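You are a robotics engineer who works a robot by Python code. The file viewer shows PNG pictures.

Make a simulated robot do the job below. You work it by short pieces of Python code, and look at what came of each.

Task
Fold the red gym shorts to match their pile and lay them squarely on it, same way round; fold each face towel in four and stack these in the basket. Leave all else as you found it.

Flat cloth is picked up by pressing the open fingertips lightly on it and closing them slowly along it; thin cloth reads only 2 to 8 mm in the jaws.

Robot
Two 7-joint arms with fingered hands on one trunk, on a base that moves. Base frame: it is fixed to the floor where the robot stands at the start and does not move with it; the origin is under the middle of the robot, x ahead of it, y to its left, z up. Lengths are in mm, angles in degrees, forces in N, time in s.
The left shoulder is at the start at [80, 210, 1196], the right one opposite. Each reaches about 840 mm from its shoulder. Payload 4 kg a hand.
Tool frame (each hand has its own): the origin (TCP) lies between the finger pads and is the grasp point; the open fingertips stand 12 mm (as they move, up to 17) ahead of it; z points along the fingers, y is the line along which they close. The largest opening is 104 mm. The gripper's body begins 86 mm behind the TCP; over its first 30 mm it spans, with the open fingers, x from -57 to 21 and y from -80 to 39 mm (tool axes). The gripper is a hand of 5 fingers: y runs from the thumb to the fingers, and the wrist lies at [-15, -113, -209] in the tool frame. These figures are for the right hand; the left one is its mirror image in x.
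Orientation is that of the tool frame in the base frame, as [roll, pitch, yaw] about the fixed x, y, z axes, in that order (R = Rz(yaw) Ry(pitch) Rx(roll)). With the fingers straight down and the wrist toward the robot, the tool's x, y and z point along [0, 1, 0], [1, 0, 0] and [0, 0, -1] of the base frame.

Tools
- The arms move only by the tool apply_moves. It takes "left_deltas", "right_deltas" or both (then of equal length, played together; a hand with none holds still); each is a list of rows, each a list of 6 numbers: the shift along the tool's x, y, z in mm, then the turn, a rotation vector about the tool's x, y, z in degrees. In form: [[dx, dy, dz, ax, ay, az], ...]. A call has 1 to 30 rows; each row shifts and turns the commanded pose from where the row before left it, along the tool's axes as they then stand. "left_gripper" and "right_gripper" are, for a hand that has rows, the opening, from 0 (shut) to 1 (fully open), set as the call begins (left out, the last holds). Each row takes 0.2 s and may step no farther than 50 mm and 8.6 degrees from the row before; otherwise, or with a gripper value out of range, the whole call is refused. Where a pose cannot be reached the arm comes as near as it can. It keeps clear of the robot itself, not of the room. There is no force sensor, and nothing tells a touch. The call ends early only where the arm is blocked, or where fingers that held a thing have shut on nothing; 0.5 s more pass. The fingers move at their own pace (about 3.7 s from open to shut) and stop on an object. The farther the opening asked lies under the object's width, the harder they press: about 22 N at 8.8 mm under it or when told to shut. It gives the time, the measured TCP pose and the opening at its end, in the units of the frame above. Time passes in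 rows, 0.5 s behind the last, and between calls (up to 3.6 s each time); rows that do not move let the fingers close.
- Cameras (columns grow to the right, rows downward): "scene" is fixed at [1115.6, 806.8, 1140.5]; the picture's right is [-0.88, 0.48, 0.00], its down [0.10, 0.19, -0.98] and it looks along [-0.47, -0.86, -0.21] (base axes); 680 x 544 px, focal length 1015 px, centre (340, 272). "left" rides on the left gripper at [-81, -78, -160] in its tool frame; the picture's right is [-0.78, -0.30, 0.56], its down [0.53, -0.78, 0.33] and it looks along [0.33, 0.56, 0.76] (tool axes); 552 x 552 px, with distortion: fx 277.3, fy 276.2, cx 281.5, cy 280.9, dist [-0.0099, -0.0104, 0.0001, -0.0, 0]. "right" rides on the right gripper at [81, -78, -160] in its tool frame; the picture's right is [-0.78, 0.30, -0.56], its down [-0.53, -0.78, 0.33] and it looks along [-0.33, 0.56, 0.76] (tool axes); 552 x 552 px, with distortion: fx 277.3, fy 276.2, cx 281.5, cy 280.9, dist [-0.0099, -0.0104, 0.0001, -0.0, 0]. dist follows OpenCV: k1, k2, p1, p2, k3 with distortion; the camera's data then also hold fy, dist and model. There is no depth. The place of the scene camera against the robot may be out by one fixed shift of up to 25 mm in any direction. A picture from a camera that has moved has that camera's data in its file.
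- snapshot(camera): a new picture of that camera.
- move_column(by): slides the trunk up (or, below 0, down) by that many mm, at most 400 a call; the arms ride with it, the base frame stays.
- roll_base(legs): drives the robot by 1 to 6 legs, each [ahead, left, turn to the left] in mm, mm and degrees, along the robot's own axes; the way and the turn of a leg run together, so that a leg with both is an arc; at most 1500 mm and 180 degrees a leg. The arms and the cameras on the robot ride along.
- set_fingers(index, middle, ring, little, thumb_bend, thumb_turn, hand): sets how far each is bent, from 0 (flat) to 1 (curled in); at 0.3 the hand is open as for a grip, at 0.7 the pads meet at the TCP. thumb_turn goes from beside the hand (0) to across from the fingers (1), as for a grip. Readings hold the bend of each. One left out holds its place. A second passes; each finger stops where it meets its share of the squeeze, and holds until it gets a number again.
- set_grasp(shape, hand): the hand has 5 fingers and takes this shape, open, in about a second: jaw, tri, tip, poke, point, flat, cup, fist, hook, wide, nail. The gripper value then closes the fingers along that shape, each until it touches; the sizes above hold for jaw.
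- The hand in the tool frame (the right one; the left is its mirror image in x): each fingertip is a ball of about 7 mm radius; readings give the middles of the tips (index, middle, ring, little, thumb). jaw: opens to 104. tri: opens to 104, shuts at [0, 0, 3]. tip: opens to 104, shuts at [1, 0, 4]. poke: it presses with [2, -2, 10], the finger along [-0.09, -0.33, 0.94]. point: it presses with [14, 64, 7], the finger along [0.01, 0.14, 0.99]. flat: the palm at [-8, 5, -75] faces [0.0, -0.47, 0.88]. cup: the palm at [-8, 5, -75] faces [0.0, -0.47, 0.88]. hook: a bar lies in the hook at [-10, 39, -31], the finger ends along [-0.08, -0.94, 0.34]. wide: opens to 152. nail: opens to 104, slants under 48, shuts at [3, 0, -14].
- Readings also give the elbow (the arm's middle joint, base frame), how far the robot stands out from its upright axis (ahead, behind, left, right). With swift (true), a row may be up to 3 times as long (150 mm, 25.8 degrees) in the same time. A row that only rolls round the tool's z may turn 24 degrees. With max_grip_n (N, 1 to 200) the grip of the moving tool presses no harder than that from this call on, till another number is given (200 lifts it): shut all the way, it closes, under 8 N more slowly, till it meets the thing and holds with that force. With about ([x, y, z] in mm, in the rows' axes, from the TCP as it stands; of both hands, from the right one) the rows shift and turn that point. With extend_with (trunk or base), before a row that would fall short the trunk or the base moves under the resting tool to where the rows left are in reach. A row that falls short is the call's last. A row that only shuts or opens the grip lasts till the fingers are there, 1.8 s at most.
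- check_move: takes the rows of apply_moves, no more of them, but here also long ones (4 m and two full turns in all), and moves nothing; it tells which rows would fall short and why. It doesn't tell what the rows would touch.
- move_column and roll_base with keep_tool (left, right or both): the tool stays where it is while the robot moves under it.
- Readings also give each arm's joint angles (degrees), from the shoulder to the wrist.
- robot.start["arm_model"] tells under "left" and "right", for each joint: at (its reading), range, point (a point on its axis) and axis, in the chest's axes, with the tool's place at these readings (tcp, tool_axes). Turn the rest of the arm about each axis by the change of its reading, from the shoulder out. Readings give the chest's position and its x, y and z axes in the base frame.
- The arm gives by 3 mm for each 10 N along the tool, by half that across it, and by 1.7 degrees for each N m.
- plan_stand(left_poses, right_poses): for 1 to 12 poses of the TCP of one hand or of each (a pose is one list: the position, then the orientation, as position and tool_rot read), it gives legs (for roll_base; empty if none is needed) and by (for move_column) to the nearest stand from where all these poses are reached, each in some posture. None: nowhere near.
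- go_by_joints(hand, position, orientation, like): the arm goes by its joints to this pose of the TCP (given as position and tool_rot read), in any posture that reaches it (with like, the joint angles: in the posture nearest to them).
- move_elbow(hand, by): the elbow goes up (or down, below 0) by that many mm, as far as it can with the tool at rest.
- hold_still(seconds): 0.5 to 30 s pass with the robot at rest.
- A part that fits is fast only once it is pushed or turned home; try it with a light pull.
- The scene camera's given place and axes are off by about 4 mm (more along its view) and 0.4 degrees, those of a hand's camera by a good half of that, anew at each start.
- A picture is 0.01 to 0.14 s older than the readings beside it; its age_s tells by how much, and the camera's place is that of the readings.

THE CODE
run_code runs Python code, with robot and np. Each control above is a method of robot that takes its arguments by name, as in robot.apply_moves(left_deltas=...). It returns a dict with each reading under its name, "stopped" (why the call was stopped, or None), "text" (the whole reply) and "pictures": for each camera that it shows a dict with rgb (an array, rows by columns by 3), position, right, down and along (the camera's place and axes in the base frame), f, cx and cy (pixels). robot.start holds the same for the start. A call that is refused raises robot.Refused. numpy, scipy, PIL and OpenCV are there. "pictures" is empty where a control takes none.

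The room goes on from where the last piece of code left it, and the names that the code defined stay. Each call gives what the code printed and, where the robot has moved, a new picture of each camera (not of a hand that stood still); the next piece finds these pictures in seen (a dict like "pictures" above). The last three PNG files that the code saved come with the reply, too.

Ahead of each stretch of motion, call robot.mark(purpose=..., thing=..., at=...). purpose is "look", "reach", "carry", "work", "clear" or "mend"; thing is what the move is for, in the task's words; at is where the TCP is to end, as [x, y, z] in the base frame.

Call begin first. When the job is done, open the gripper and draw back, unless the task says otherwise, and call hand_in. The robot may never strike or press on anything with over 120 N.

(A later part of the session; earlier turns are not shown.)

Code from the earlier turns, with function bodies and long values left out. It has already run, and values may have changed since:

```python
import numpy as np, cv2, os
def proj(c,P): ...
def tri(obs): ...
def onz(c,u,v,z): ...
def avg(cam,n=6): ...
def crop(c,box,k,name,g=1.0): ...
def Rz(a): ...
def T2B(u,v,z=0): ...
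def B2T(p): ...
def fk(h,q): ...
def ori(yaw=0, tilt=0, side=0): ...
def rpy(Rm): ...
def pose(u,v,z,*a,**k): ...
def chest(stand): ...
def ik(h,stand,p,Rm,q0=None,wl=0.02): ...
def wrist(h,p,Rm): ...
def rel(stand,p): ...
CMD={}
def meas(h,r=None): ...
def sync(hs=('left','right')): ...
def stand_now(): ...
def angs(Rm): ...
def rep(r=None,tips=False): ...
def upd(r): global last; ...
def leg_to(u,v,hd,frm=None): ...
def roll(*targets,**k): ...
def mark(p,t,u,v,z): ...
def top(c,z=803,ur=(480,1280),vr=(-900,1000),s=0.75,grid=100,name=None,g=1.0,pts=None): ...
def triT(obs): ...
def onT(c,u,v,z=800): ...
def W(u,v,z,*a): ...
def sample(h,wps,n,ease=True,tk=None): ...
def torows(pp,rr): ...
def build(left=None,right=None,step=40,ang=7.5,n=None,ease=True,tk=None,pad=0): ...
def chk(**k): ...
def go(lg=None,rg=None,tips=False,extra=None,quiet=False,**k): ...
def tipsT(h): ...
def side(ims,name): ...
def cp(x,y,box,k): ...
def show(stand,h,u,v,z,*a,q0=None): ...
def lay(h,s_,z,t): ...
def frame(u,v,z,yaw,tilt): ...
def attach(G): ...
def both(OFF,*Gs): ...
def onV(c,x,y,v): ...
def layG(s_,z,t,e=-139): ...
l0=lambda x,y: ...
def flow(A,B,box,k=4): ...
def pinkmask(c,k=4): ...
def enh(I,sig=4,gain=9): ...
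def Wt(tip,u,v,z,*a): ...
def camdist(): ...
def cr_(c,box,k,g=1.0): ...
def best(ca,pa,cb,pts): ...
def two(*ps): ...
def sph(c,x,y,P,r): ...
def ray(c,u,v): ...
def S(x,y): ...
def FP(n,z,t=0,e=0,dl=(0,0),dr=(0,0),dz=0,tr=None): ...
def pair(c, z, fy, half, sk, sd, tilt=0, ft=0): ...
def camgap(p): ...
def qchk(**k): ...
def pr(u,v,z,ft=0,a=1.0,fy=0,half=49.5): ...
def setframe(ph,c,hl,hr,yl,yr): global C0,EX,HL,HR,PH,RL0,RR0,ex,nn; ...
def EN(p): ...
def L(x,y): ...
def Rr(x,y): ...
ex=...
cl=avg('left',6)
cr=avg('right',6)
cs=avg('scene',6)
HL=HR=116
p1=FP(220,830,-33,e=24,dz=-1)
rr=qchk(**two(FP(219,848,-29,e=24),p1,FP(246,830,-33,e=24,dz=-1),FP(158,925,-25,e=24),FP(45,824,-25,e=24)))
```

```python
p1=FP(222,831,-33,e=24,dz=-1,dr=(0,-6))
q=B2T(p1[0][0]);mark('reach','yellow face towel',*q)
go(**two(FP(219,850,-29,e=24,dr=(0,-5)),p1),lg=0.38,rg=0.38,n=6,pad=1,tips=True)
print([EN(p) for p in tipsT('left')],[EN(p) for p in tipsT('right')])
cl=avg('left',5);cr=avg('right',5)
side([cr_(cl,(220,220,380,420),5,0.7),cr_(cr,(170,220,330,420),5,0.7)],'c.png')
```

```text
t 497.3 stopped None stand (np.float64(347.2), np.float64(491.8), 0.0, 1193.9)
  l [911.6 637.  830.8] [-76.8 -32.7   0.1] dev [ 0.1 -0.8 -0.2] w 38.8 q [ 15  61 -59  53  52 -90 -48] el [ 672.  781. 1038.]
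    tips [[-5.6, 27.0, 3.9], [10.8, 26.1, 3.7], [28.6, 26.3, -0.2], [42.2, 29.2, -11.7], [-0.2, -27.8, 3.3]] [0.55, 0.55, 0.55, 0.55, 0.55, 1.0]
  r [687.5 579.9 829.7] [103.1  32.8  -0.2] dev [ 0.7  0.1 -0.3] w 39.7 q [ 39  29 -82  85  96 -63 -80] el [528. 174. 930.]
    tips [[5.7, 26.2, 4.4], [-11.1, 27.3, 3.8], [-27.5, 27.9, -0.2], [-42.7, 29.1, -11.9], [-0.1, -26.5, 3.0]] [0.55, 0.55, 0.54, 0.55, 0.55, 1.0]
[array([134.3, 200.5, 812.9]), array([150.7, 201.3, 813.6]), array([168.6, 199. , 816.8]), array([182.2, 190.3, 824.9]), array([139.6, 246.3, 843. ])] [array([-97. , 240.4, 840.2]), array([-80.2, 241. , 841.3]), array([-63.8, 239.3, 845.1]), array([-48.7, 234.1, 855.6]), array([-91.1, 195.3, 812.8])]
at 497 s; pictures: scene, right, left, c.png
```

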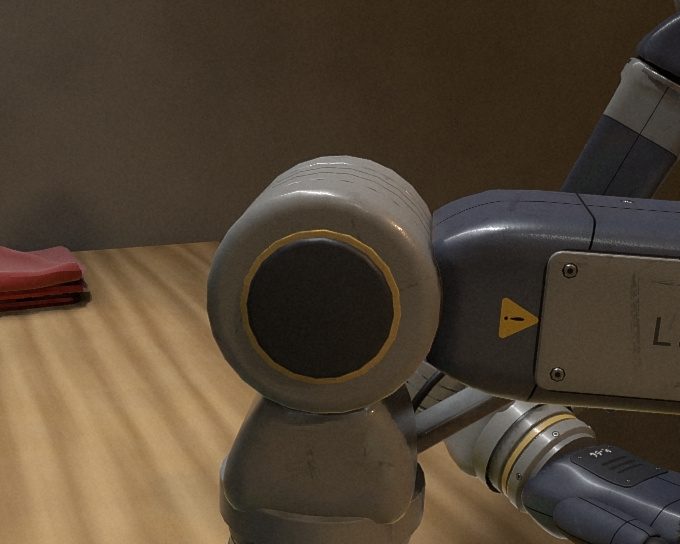

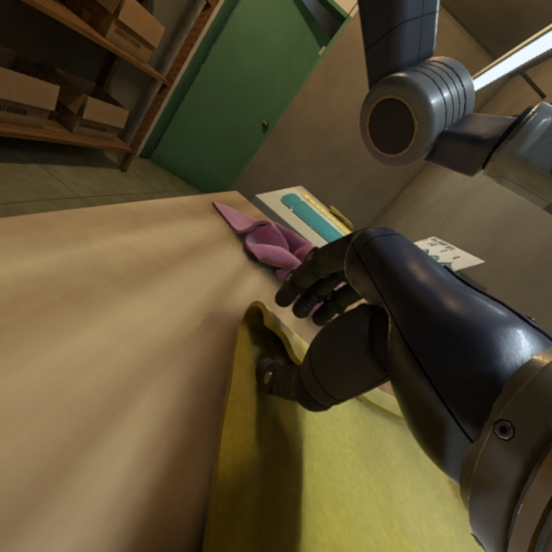

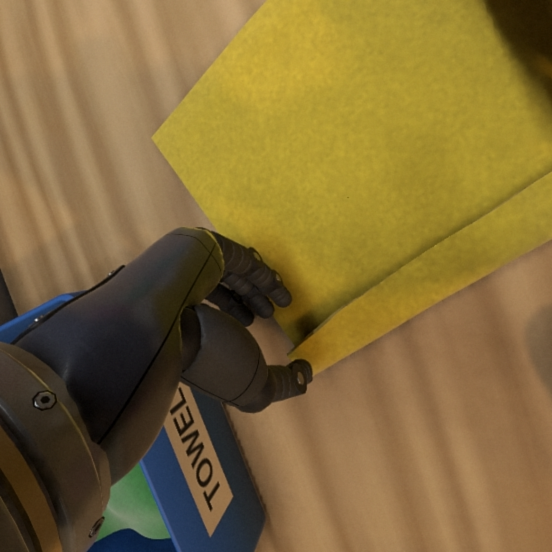

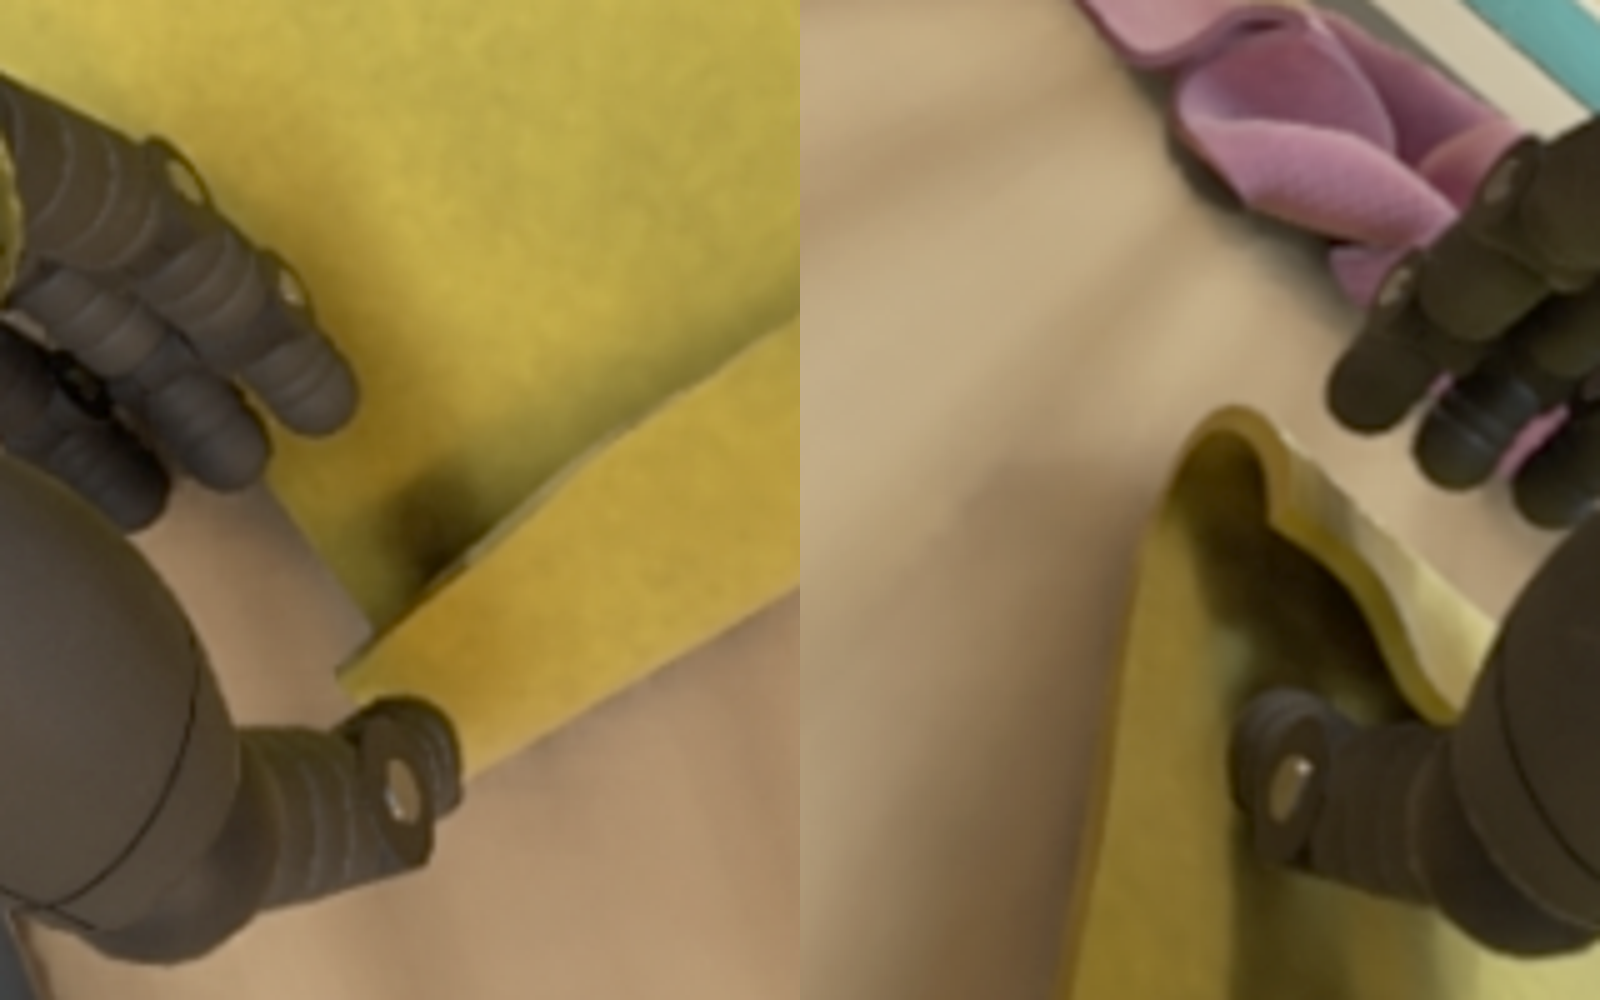

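```python
def recam(c,h,pose):
    p,Rm=meas(h);Q=pose[1]@Rm.T;d=dict(c)
    d['position']=pose[0]+Q@(np.array(c['position'])-p)
    for k_ in ('right','down','along'): d[k_]=Q@np.array(c[k_])
    return d
pL=(T2B(892.2,632.5,868.4),ori(-77,-21.9,0.1));pR=(T2B(697.7,588.8,867.5),ori(103.1,21.9,0))
clp=recam(cl,'left',pL);crp=recam(cr,'right',pR)
p,e_=triT([(crp,218.75,348.75),(cr,264.0,323.6)]);print('near tip',EN(p),e_)
p,e_=triT([(clp,285.75,358.75),(cl,287,354.1)]);print('far tip',EN(p),e_)
# edge points in current left vs right views
edL=[cp(x,y,(220,220),5) for x,y in [(337,673),(440,580),(520,500),(580,450),(700,385),(798,318)]]
for x,y in [(472,520),(520,555),(565,610),(600,680),(640,725)]:
    pa=cp(x,y,(170,220),5)
    for z in (812,818,824): print((x,y),z,EN(onT(cr,*pa,z)),end='  ')
    print()
for pa in edL:
    for z in (812,818,824): print(np.round(pa),z,EN(onT(cl,*pa,z)),end='  ')
    print()
```

```text
near tip [-102.1  217.1  828.4] [0.0, 0.0]
far tip [155.1 237.7 816.5] [0.3, 0.3]
(472, 520) 812 [-89.6 244.4 812. ]  (472, 520) 818 [-94.2 234.4 818. ]  (472, 520) 824 [-98.6 224.4 824. ]  
(520, 555) 812 [-79.8 242.9 812. ]  (520, 555) 818 [-84.9 233.  818. ]  (520, 555) 824 [-90.  222.9 824. ]  
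(565, 610) 812 [-70.8 235.6 812. ]  (565, 610) 818 [-76.4 226.  818. ]  (565, 610) 824 [-82.  216.5 824. ]  
(600, 680) 812 [-64.8 223.6 812. ]  (600, 680) 818 [-70.7 214.7 818. ]  (600, 680) 824 [-76.7 205.8 824. ]  
(640, 725) 812 [-57.3 218.5 812. ]  (640, 725) 818 [-63.7 210.  818. ]  (640, 725) 824 [-70.  201.4 824. ]  
[287. 354.] 812 [157.1 238.7 812. ]  [287. 354.] 818 [154.1 237.4 818. ]  [287. 354.] 824 [151.  236.3 824. ]  
[308. 336.] 812 [134.3 234.1 812. ]  [308. 336.] 818 [132.  233.1 818. ]  [308. 336.] 824 [129.6 232.  824. ]  
[324. 320.] 812 [117.  229.8 812. ]  [324. 320.] 818 [115.2 228.8 818. ]  [324. 320.] 824 [113.4 228.  824. ]  
[336. 310.] 812 [105.4 227.9 812. ]  [336. 310.] 818 [104.  227.1 818. ]  [336. 310.] 824 [102.5 226.2 824. ]  
[360. 297.] 812 [ 86.2 228.6 812. ]  [360. 297.] 818 [ 85.3 227.7 818. ]  [360. 297.] 824 [ 84.4 226.8 824. ]  
[379. 283.] 812 [ 70.3 227.5 812. ]  [379. 283.] 818 [ 70.  226.7 818. ]  [379. 283.] 824 [ 69.6 225.9 824. ]
at 497 s; pictures: none, as the robot has not moved
```

```python
go(**two(FP(234,829.2,-33,e=24,dz=0,dr=(0,-7)),FP(256,829.2,-33,e=24,dz=0,dr=(0,-9))),n=6,pad=1)
print([EN(p) for p in tipsT('left')],[EN(p) for p in tipsT('right')])
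cl=avg('left',5);cr=avg('right',5)
side([cr_(cl,(220,220,380,420),5,0.7),cr_(cr,(170,220,330,420),5,0.7)],'c.png')
```

```text
t 499.0 stopped None stand (np.float64(347.2), np.float64(491.8), 0.0, 1194.0)
  l [903.9 670.8 829.5] [-76.9 -32.8  -0. ] dev [ 0.1 -0.1  0.3] w 38.8 q [ 21  60 -61  57  52 -91 -50] el [ 660.  805. 1034.]
  r [680.6 610.3 829.1] [103.1  32.7  -0.2] dev [ 0.8  0.3 -0.1] w 39.7 q [ 32  30 -81  84  96 -58 -78] el [542. 184. 932.]
[array([134.5, 235.3, 811.6]), array([150.9, 236. , 812.3]), array([168.7, 233.7, 815.4]), array([182.3, 225.1, 823.5]), array([139.8, 281.1, 841.8])] [array([-96.9, 271.6, 839.5]), array([-80.1, 272.2, 840.7]), array([-63.7, 270.6, 844.4]), array([-48.5, 265.2, 855. ]), array([-91. , 226.5, 812.3])]
at 499 s; pictures: scene, right, left, c.png
```

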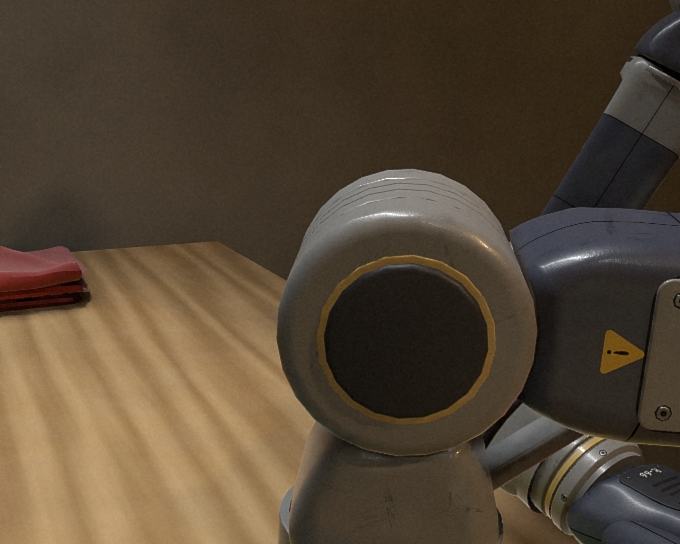

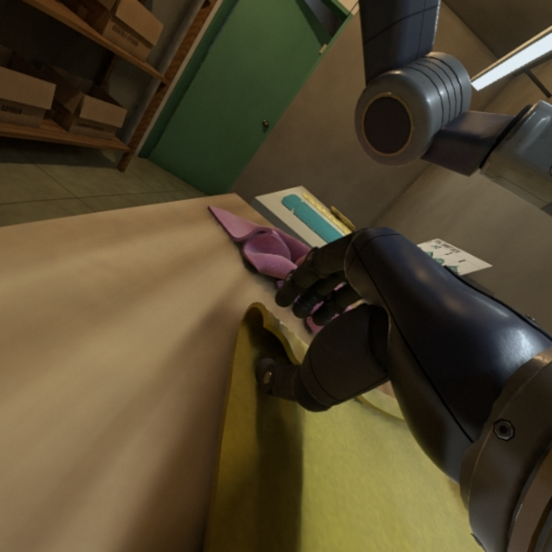

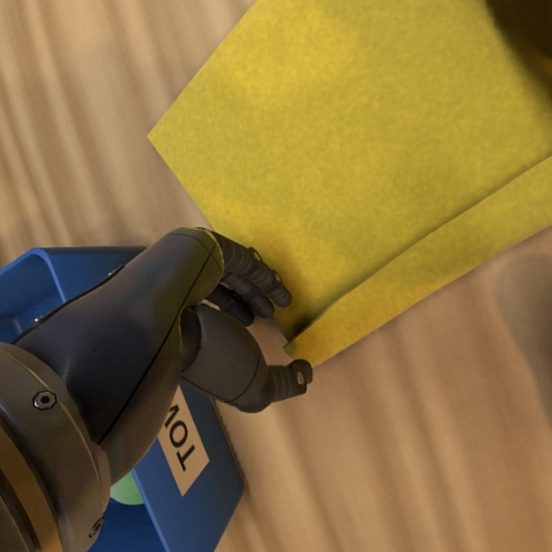

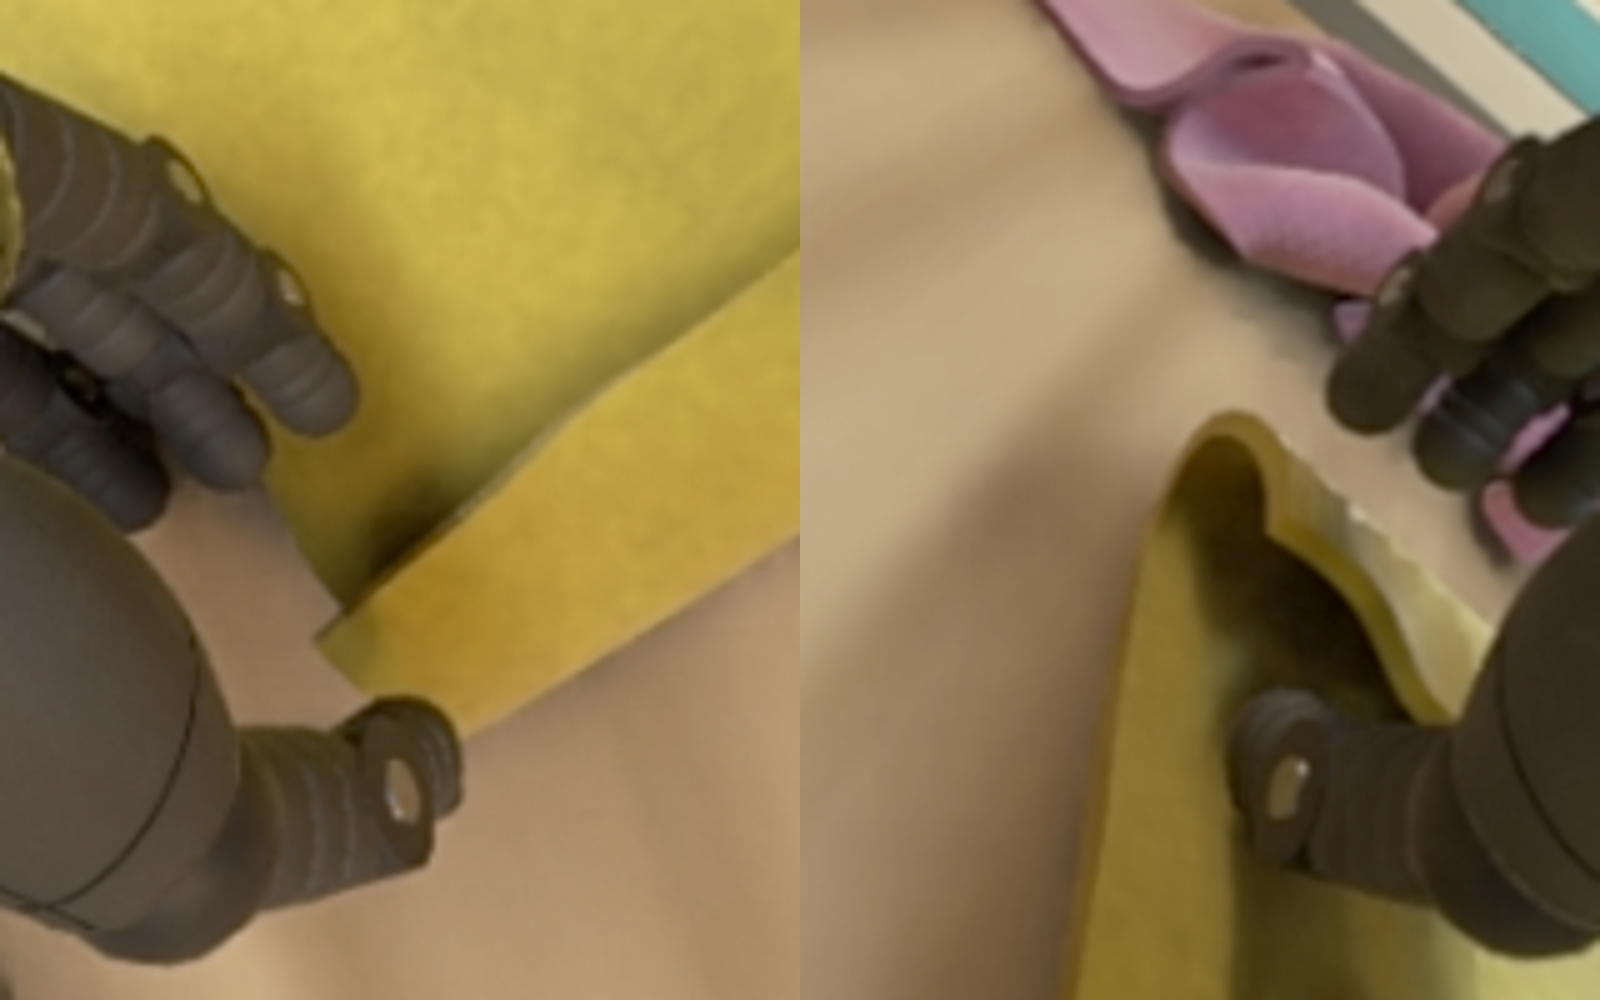

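```python
edL=[cp(x,y,(220,220),5) for x,y in [(315,640),(400,562),(470,505),(550,425),(640,365),(798,248)]]
for pa in edL: print(np.round(pa),EN(onT(cl,*pa,816.5)))
print('crease',[EN(onT(cl,*cp(x,y,(220,220),5),810)) for x,y in [(465,735),(620,635),(798,535)]])
print('near',[EN(onT(cr,*cp(x,y,(170,220),5),z)) for x,y,z in [(468,532,828),(520,568,825),(565,620,821)]])
print('near loop',[EN(onT(cr,*cp(x,y,(170,220),5),z)) for x,y,z in [(362,510,803),(390,440,810),(430,412,818)]])
print('free corner',EN(onT(cl,147,136,803)))
```

```text
[283. 348.] [154.4 266.  816.5]
[300. 332.] [135.9 262.4 816.5]
[314. 321.] [122.  260.4 816.5]
[330. 305.] [105.8 256.6 816.5]
[348. 293.] [ 90.7 255.9 816.5]
[379. 269.] [ 65.3 253.5 816.5]
crease [array([145.2, 290.8, 810. ]), array([116.1, 288.5, 810. ]), array([ 86.9, 287.8, 810. ])]
near [array([-102.7,  244.8,  828. ]), array([-91.3, 248.6, 825. ]), array([-79.9, 249.3, 821. ])]
near loop [array([-104.9,  274.6,  803. ]), array([-105.4,  285.9,  810. ]), array([-103.2,  286.7,  818. ])]
free corner [159.8  55.7 803. ]
at 499 s; pictures: none, as the robot has not moved
```

```python
def LP(n,z,t=-33,e=140): return FP(n,z,t,e=e-HL)[0]
def RP(n,z,t=-33,e=-92): return FP(n,z,t,e=e+HR)[1]
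go(left=[LP(256.5,831.8),LP(274,831.6),LP(284,841)],right=[RP(247.5,832.3),RP(262,832.3),RP(275,832.6)],tk=[0,0.2,0.62,1],n=9,ease=False,pad=1)
print([EN(p) for p in tipsT('left')],[EN(p) for p in tipsT('right')])
cl=avg('left',5);cr=avg('right',5)
side([cr_(cl,(220,220,380,420),5,0.7),cr_(cr,(170,220,330,420),5,0.7)],'c.png')
print('free corner',EN(onT(cl,147,136,803)))
```

```text
t 501.5 stopped None stand (np.float64(347.2), np.float64(491.8), 0.0, 1193.9)
  l [898.  698.4 841.1] [-76.9 -32.8  -0. ] dev [0.5 0.2 0.1] w 38.8 q [ 25  59 -61  61  52 -94 -52] el [ 651.  822. 1033.]
  r [673.5 637.6 831.5] [ 1.031e+02  3.280e+01 -1.000e-01] dev [ 0.   0.3 -1.1] w 40.3 q [ 26  30 -79  83  95 -54 -76] el [553. 197. 932.]
[array([135. , 263.5, 823.2]), array([151.4, 264.2, 823.9]), array([169.2, 262. , 827. ]), array([182.8, 253.3, 835.1]), array([140.3, 309.3, 853.4])] [array([-97.7, 299.8, 842. ]), array([-80.8, 300.4, 843.1]), array([-64.4, 298.8, 846.8]), array([-49.3, 293.4, 857.3]), array([-92.3, 253.4, 813.8])]
free corner [166.2  73.6 803. ]
at 502 s; pictures: scene, right, left, c.png
```

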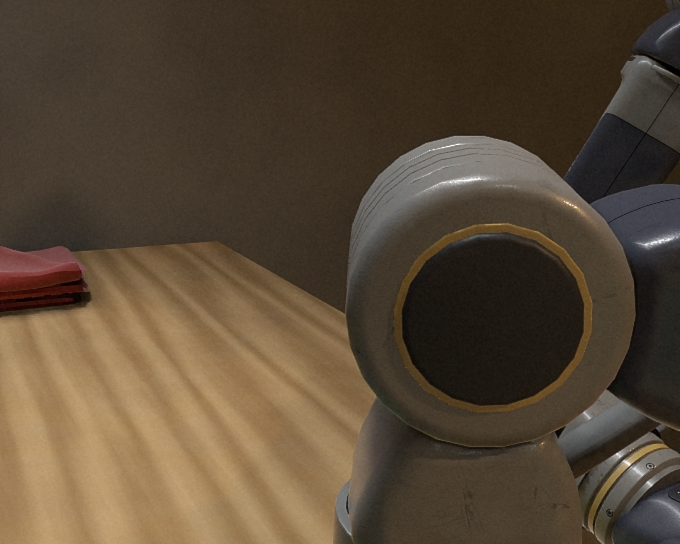

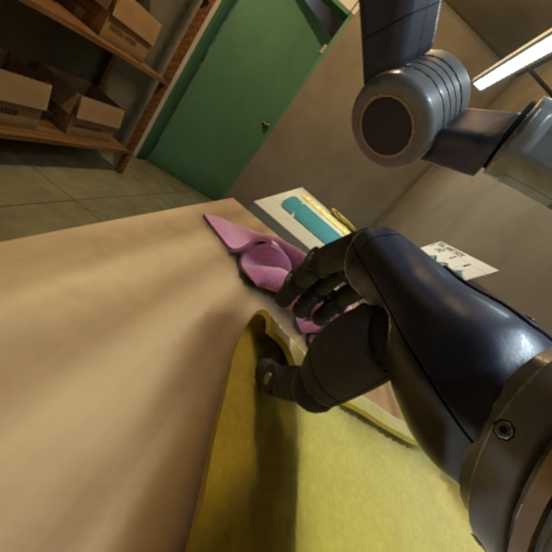

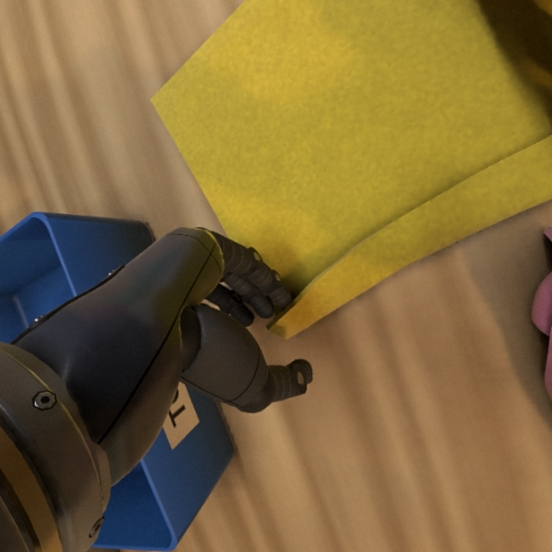

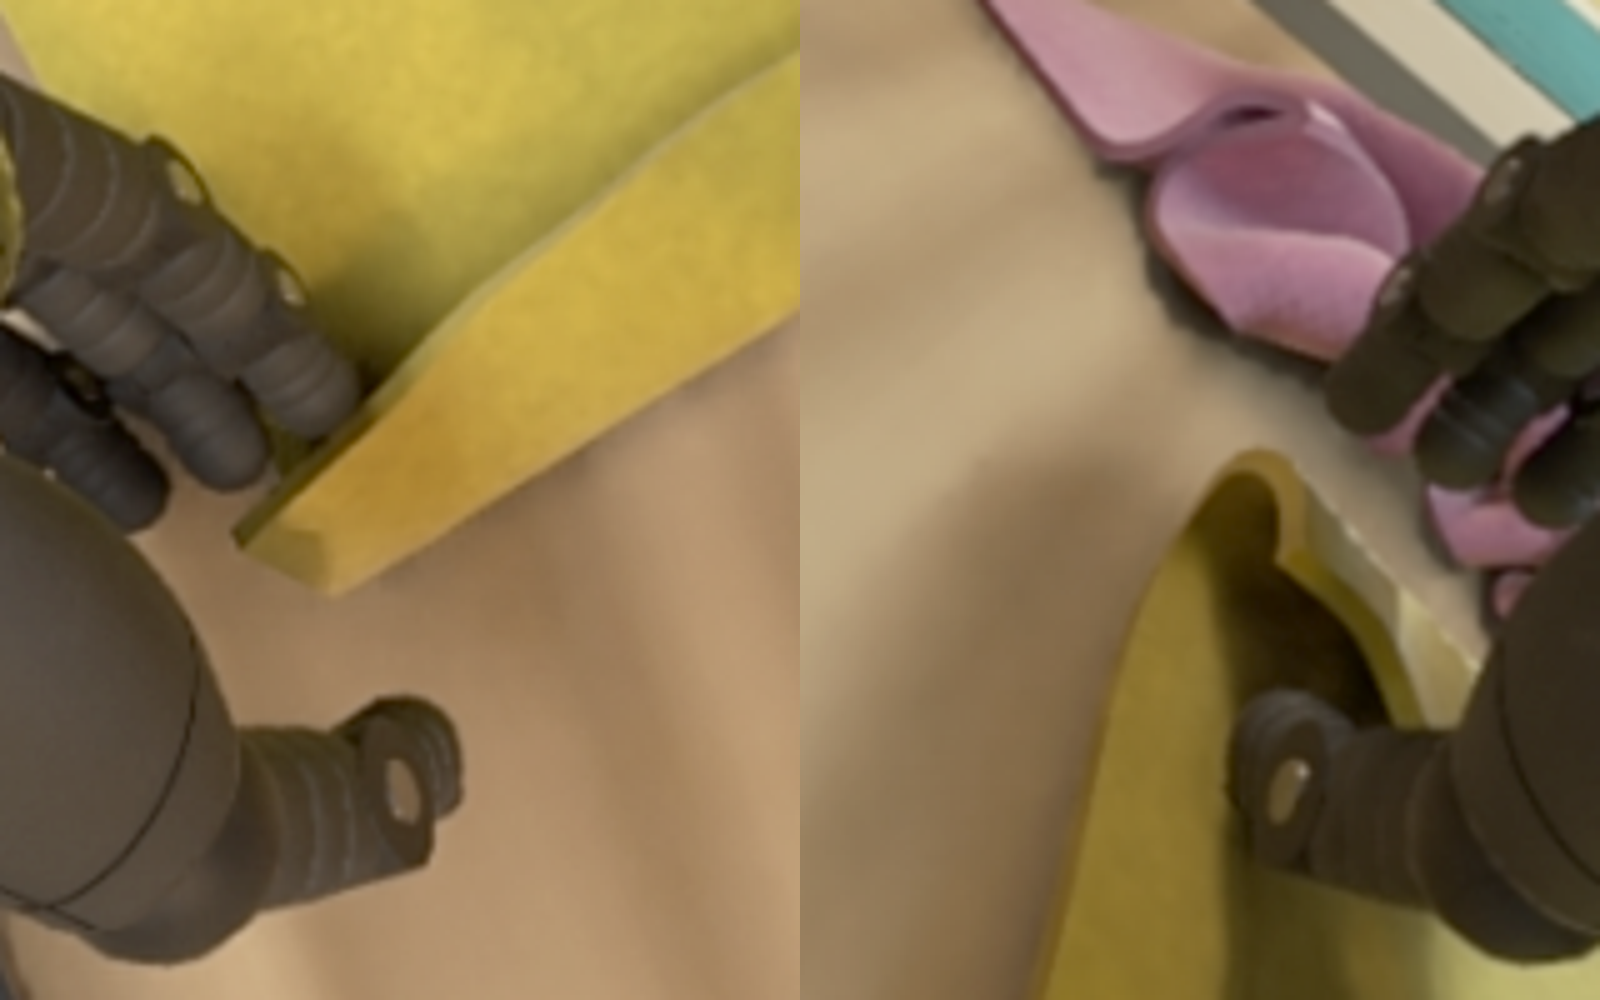

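```python
print('near',[EN(onT(cr,*cp(x,y,(170,220),5),z)) for x,y,z in [(478,565,828),(525,605,825),(575,660,821)]])
print('near loop',[EN(onT(cr,*cp(x,y,(170,220),5),z)) for x,y,z in [(362,560,803),(410,490,810),(455,455,818)]])
print('crease',[EN(onT(cl,*cp(x,y,(220,220),5),810)) for x,y in [(335,595),(500,495),(798,320)]])
for z in (820,826,832): print(z,[EN(onT(cl,*cp(x,y,(220,220),5),z)) for x,y in [(238,542),(370,410),(460,305),(798,52)]])
print('free corner',EN(onT(cl,152,99,803)),EN(onT(cl,243,1,803)))
```

```text
near [array([-100.1,  270.9,  828. ]), array([-89.5, 272.9, 825. ]), array([-77.3, 273.3, 821. ])]
near loop [array([-103.5,  294.4,  803. ]), array([-100.2,  307.9,  810. ]), array([-97.2, 311.3, 818. ])]
crease [array([156.7, 292.5, 810. ]), array([123.7, 292.3, 810. ]), array([ 72. , 292.3, 810. ])]
820 [array([161. , 276.1, 820. ]), array([130.3, 269.9, 820. ]), array([109.6, 264. , 820. ]), array([ 52. , 260.5, 820. ])]
826 [array([158. , 275.8, 826. ]), array([128.2, 269.7, 826. ]), array([108.1, 264.1, 826. ]), array([ 52.2, 260.5, 826. ])]
832 [array([154.9, 275.4, 832. ]), array([125.9, 269.5, 832. ]), array([106.5, 264. , 832. ]), array([ 52.5, 260.6, 832. ])]
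free corner [142.5  53.4 803. ] [ 36.7  57.8 803. ]
at 502 s; pictures: none, as the robot has not moved
```

```python
go(right=[RP(279,833,-24,e=-90),RP(301,831.5,-24,e=-89)],rg=0.46,tk=[0,0.45,1],n=8,ease=False,pad=1)
print([EN(p) for p in tipsT('left')],[EN(p) for p in tipsT('right')])
cl=avg('left',5);cr=avg('right',5)
side([cr_(cl,(220,220,380,420),5,0.7),cr_(cr,(170,220,330,420),5,0.7)],'c.png')
```

```text
t 504.3 stopped None stand (np.float64(347.2), np.float64(491.8), 0.0, 1193.7)
  l [898.  698.5 840.9] [-76.9 -32.8  -0. ] dev [ 0.5  0.3 -0.1] w 38.8 q [ 25  59 -61  61  52 -94 -52] el [ 651.  822. 1033.]
  r [671.1 662.9 830.1] [ 1.032e+02  2.390e+01 -1.000e-01] dev [ 0.5 -0.4 -1.4] w 47.4 q [ 16  38 -80  84  86 -49 -59] el [599. 210. 955.]
[array([135. , 263.6, 823. ]), array([151.4, 264.3, 823.7]), array([169.2, 262.1, 826.8]), array([182.8, 253.4, 834.9]), array([140.3, 309.4, 853.2])] [array([-94.6, 329.9, 838.8]), array([-78.3, 330.4, 838.7]), array([-60.9, 330.3, 843.7]), array([-45.2, 326.3, 854.5]), array([-88.7, 273.7, 815.2])]
at 504 s; pictures: scene, right, c.png
```

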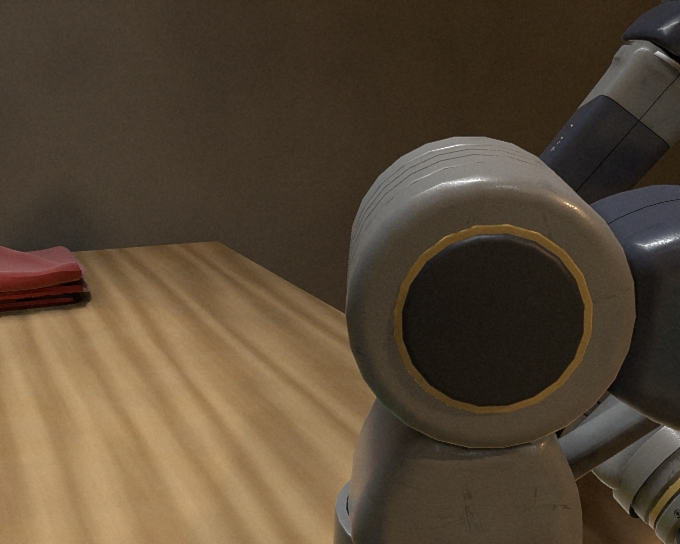

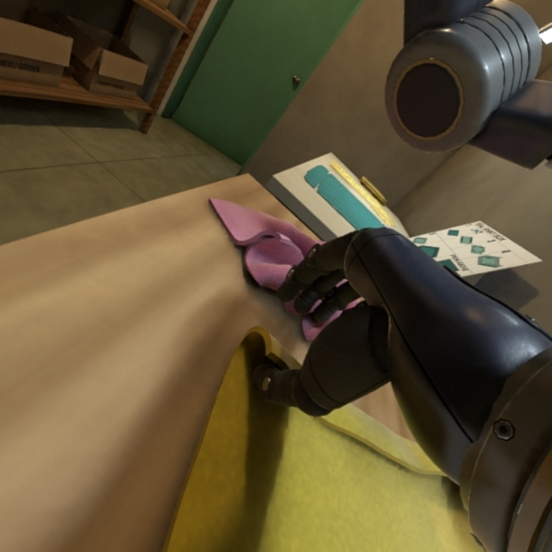

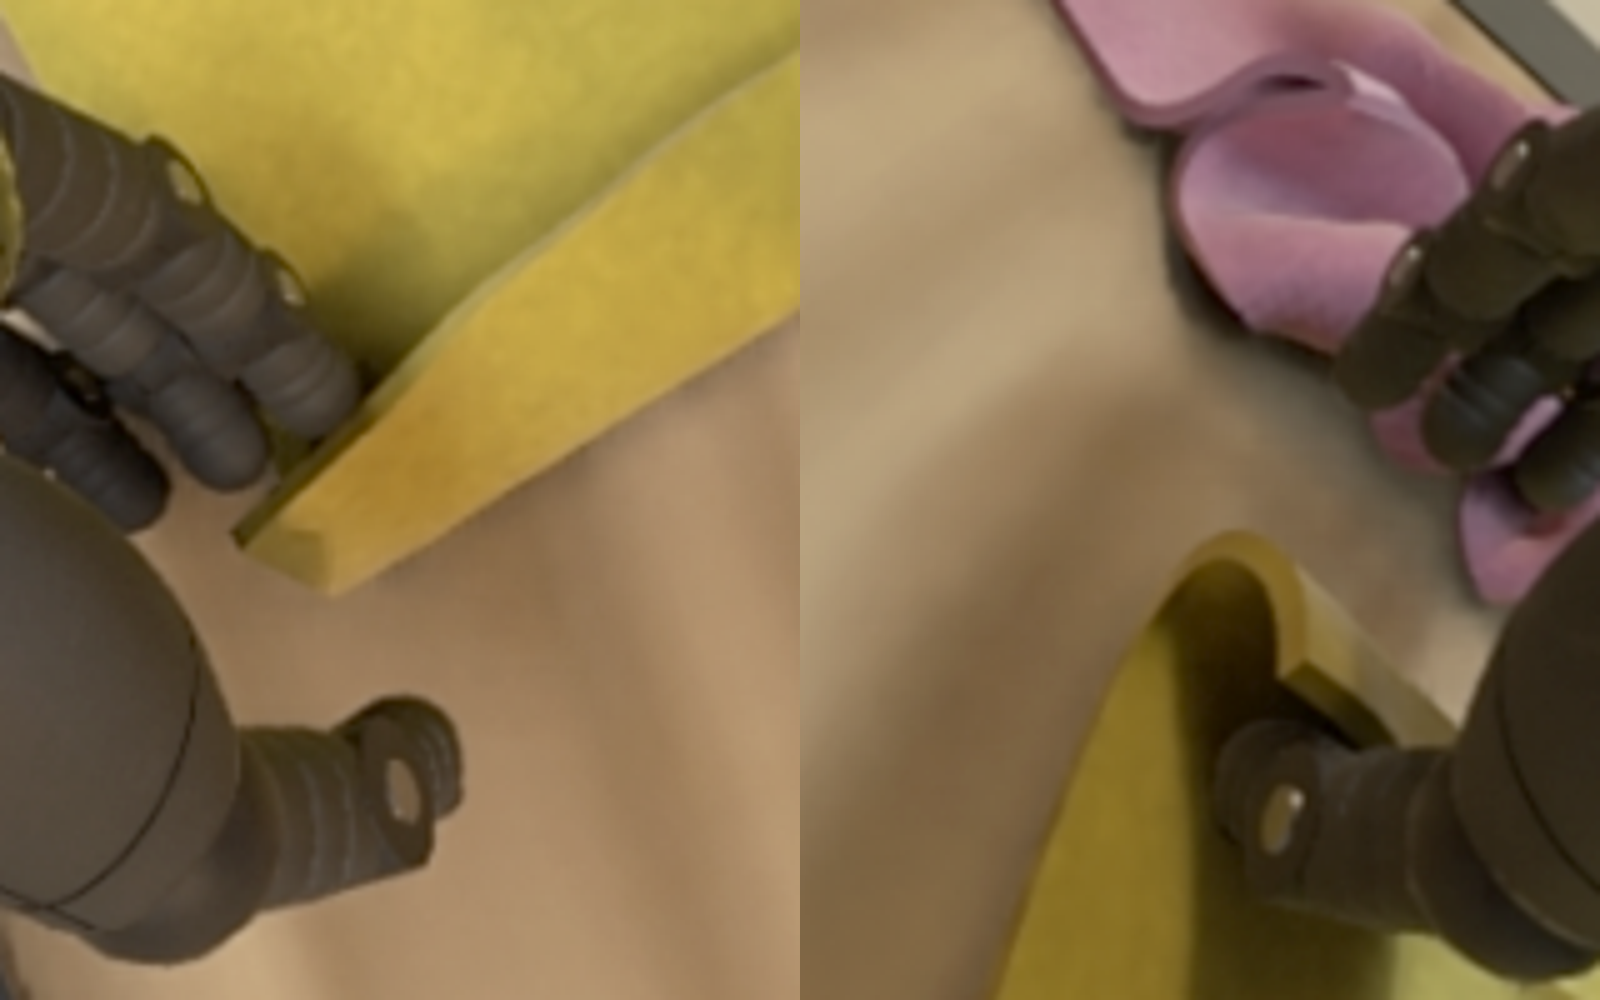

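```python
go(left=[LP(287,835.5),LP(286,824.5)],right=[RP(301,830.5,-24,e=-89),RP(298,829,-24,e=-89)],lg=0,rg=0,tk=[0,0.45,1],n=6,ease=False,pad=3,tips=True)
print([EN(p) for p in tipsT('left')],[EN(p) for p in tipsT('right')])
cl=avg('left',5);cr=avg('right',5)
side([cr_(cl,(220,220,380,420),5,0.7),cr_(cr,(170,220,330,420),5,0.7)],'c.png')
```

```text
t 506.6 stopped None stand (np.float64(347.2), np.float64(491.8), 0.0, 1193.7)
  l [897.3 700.1 824.5] [-76.9 -32.8  -0. ] dev [ 0.2 -0.1  0. ] w 0.0 q [ 25  58 -61  60  52 -92 -53] el [ 647.  820. 1026.]
    tips [[-6.6, 2.4, 4.5], [10.9, 0.8, 3.7], [27.8, -0.3, -0.3], [42.5, 1.3, -12.4], [0.1, -10.4, 4.1]] [0.7, 0.71, 0.72, 0.72, 0.7, 1.0]
  r [672.  660.7 828. ] [103.2  23.9  -0.2] dev [ 0.8  0.4 -1. ] w 0.0 q [ 16  38 -80  84  86 -49 -60] el [597. 209. 954.]
    tips [[7.4, 4.9, 5.4], [-11.2, 1.9, 5.9], [-27.9, 0.2, -0.5], [-42.5, 1.7, -12.7], [0.0, -10.3, 3.4]] [0.69, 0.7, 0.72, 0.72, 0.7, 1.0]
[array([133.6, 286.3, 819.4]), array([151.1, 287.2, 821. ]), array([168. , 286. , 824.9]), array([182.7, 278.1, 834.2]), array([140.3, 296.9, 826.7])] [array([-95.6, 304.8, 825. ]), array([-77. , 302.3, 823.4]), array([-60.3, 298.2, 828.6]), array([-45.8, 294.7, 840.4]), array([-88.2, 290.2, 820.7])]
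at 507 s; pictures: scene, right, left, c.png
```

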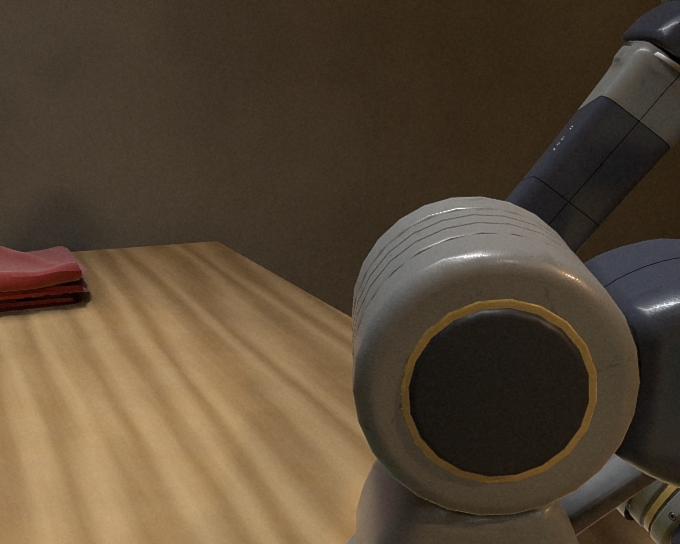

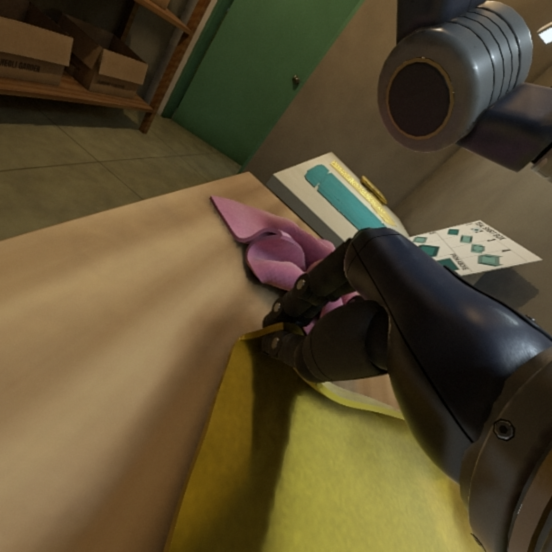

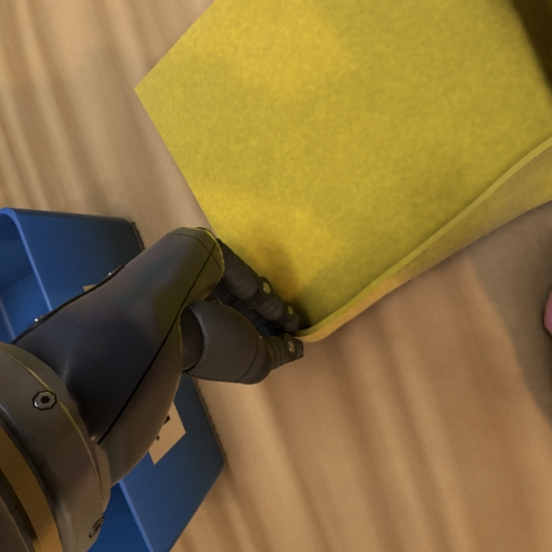

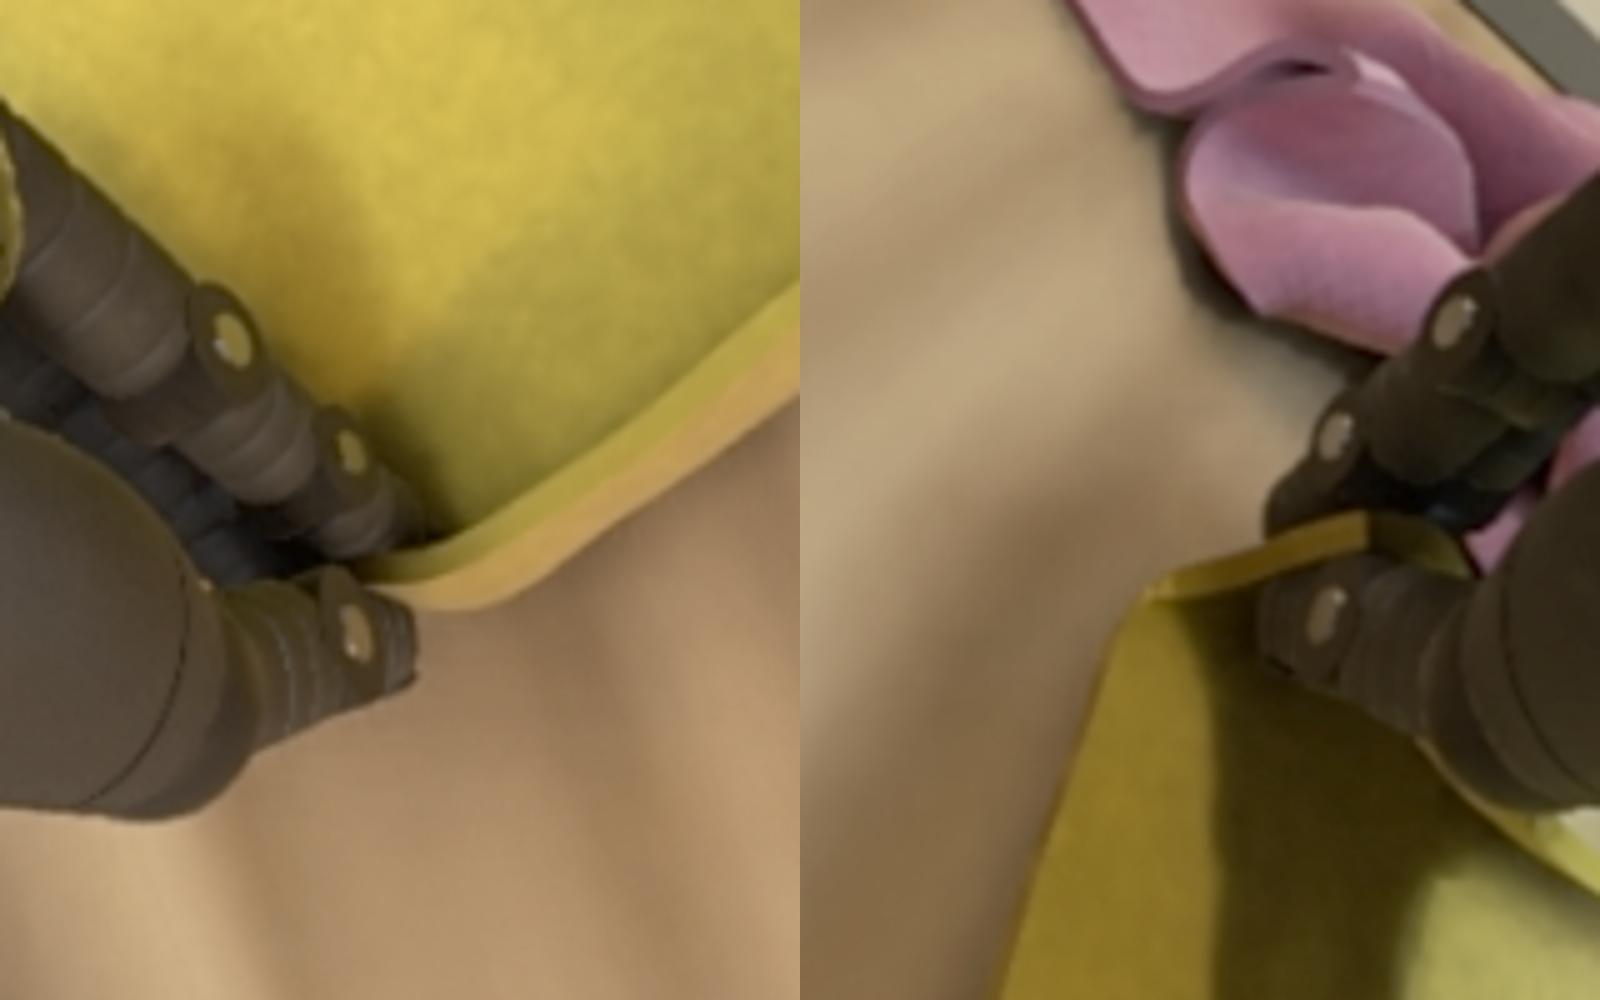

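```python
print('free edge',EN(onT(cl,135,90,804)),EN(onT(cl,214,1,804)),'far side',EN(onT(cl,215,228,804)))
print('near side',[EN(onT(cr,x,y,804)) for x,y in [(165,550),(190,472),(215,395),(232,348)]])
T=top(cl,804,(600,1050),(350,760),1.8,50);T2=top(cr,804,(600,1050),(350,760),1.8,50);side([T,T2],'c.png')
```

```text
free edge [143.5  54.9 804. ] [ 53.7  58.7 804. ] far side [150.8 188.8 804. ]
near side [array([-114.5,  184. ,  804. ]), array([-113.1,  211. ,  804. ]), array([-111. ,  250.3,  804. ]), array([-107.8,  286.7,  804. ])]
at 507 s; pictures: c.png
```

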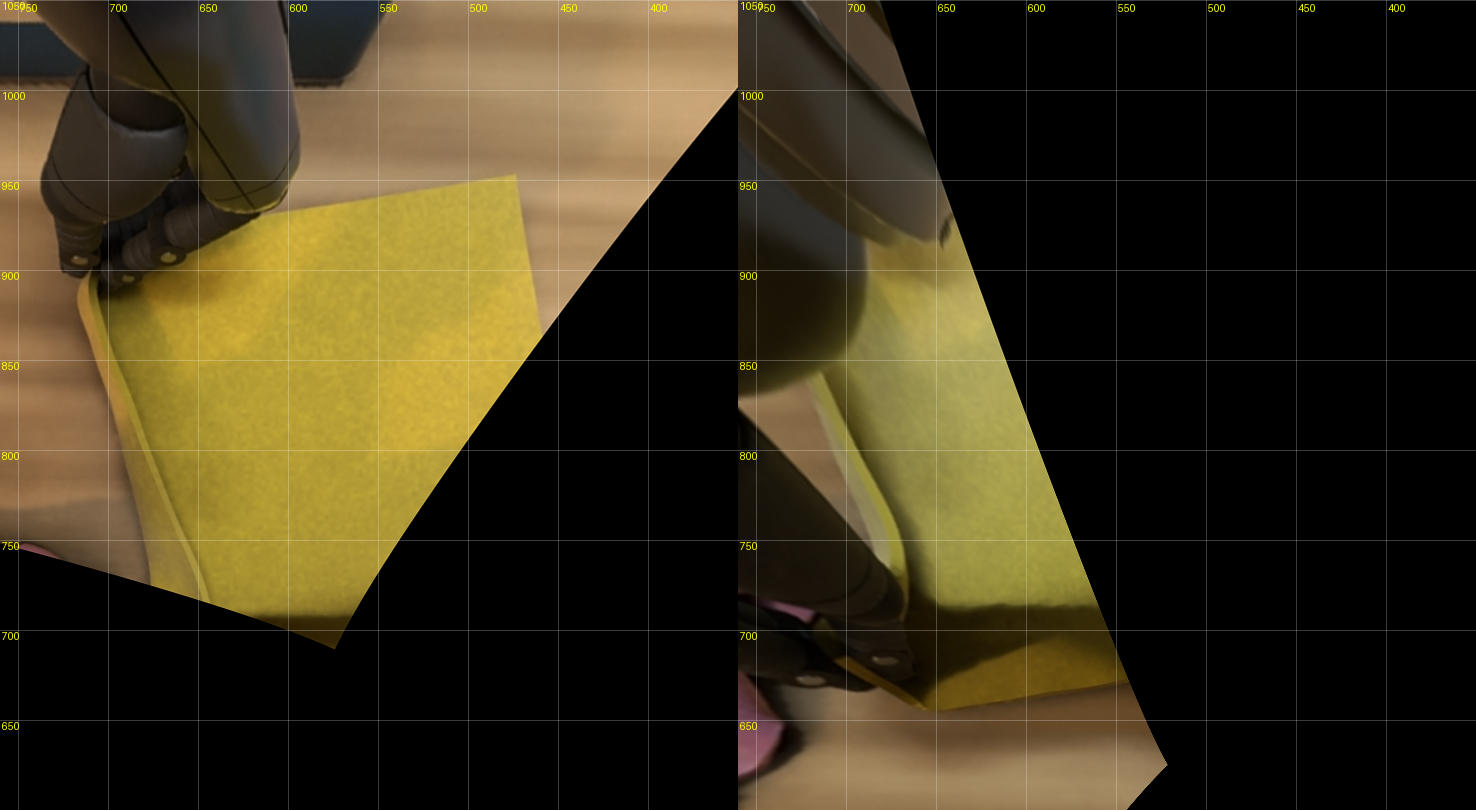

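```python
cf=onT(cl,135,90,804)[:2]
ph=10.1;e0=np.array([np.cos(np.radians(ph)),np.sin(np.radians(ph))])
setframe(ph,cf-134.5*e0,116,116,-79.9,100.1)
a=EN(B2T(CMD['left'][0]));b=EN(B2T(CMD['right'][0]));print(a,b)
eL=a[0]+2;eR=b[0]-3
def FQ(n,z,t,dn=0,dz=0): return (LP(n,z,t,e=eL),RP(n+dn,z+dz,t,e=eR))
path=[FQ(226,858,-18),FQ(203,893,-8),FQ(150,920,-5,0,-3)]
rr=qchk(**two(*path,FQ(60,890,-20),FQ(26,826,-25)));print(rr['text'][:60])
if 'every row' in rr['text']:
    mark('work','yellow face towel',*B2T(FQ(26,826,-25)[0][0]))
    go(**two(*path),n=11,pad=1,tips=True)
    cl=avg('left',5);cr=avg('right',5)
    side([cr_(cl,(220,220,380,420),5,0.7),cr_(cr,(170,220,330,420),5,0.7)],'c.png')
```

```text
[119.3 230.6 824.5] [-110.1  231.   829. ]
every row is in reach
left fingertips at the last pose, as n
t 510.1 stopped None stand (np.float64(347.2), np.float64(491.8), 0.0, 1193.3)
  l [913.1 621.2 920. ] [-80.   -5.1  -0.1] dev [-0.1  0.   0. ] w 0.0 q [ 26  60 -48  66  70 -91 -56] el [ 650.  823. 1030.]
    tips [[-6.8, 3.1, 4.0], [11.5, 2.3, 3.8], [27.8, -0.3, -0.3], [42.5, 1.3, -12.4], [0.1, -10.4, 4.1]] [0.7, 0.71, 0.72, 0.72, 0.7, 1.0]
  r [682.7 580.4 915.9] [100.    5.1   0. ] dev [ 0.3  0.3 -1.1] w 0.0 q [ 21  57 -80 102  77 -67 -27] el [ 656.  172. 1027.]
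    tips [[7.4, 3.9, 4.5], [-6.9, 3.3, 6.2], [-27.9, 0.2, -0.5], [-42.5, 1.7, -12.7], [2.8, -8.6, 3.4]] [0.7, 0.7, 0.72, 0.72, 0.7, 1.0]
at 512 s; pictures: scene, right, left, c.png
```

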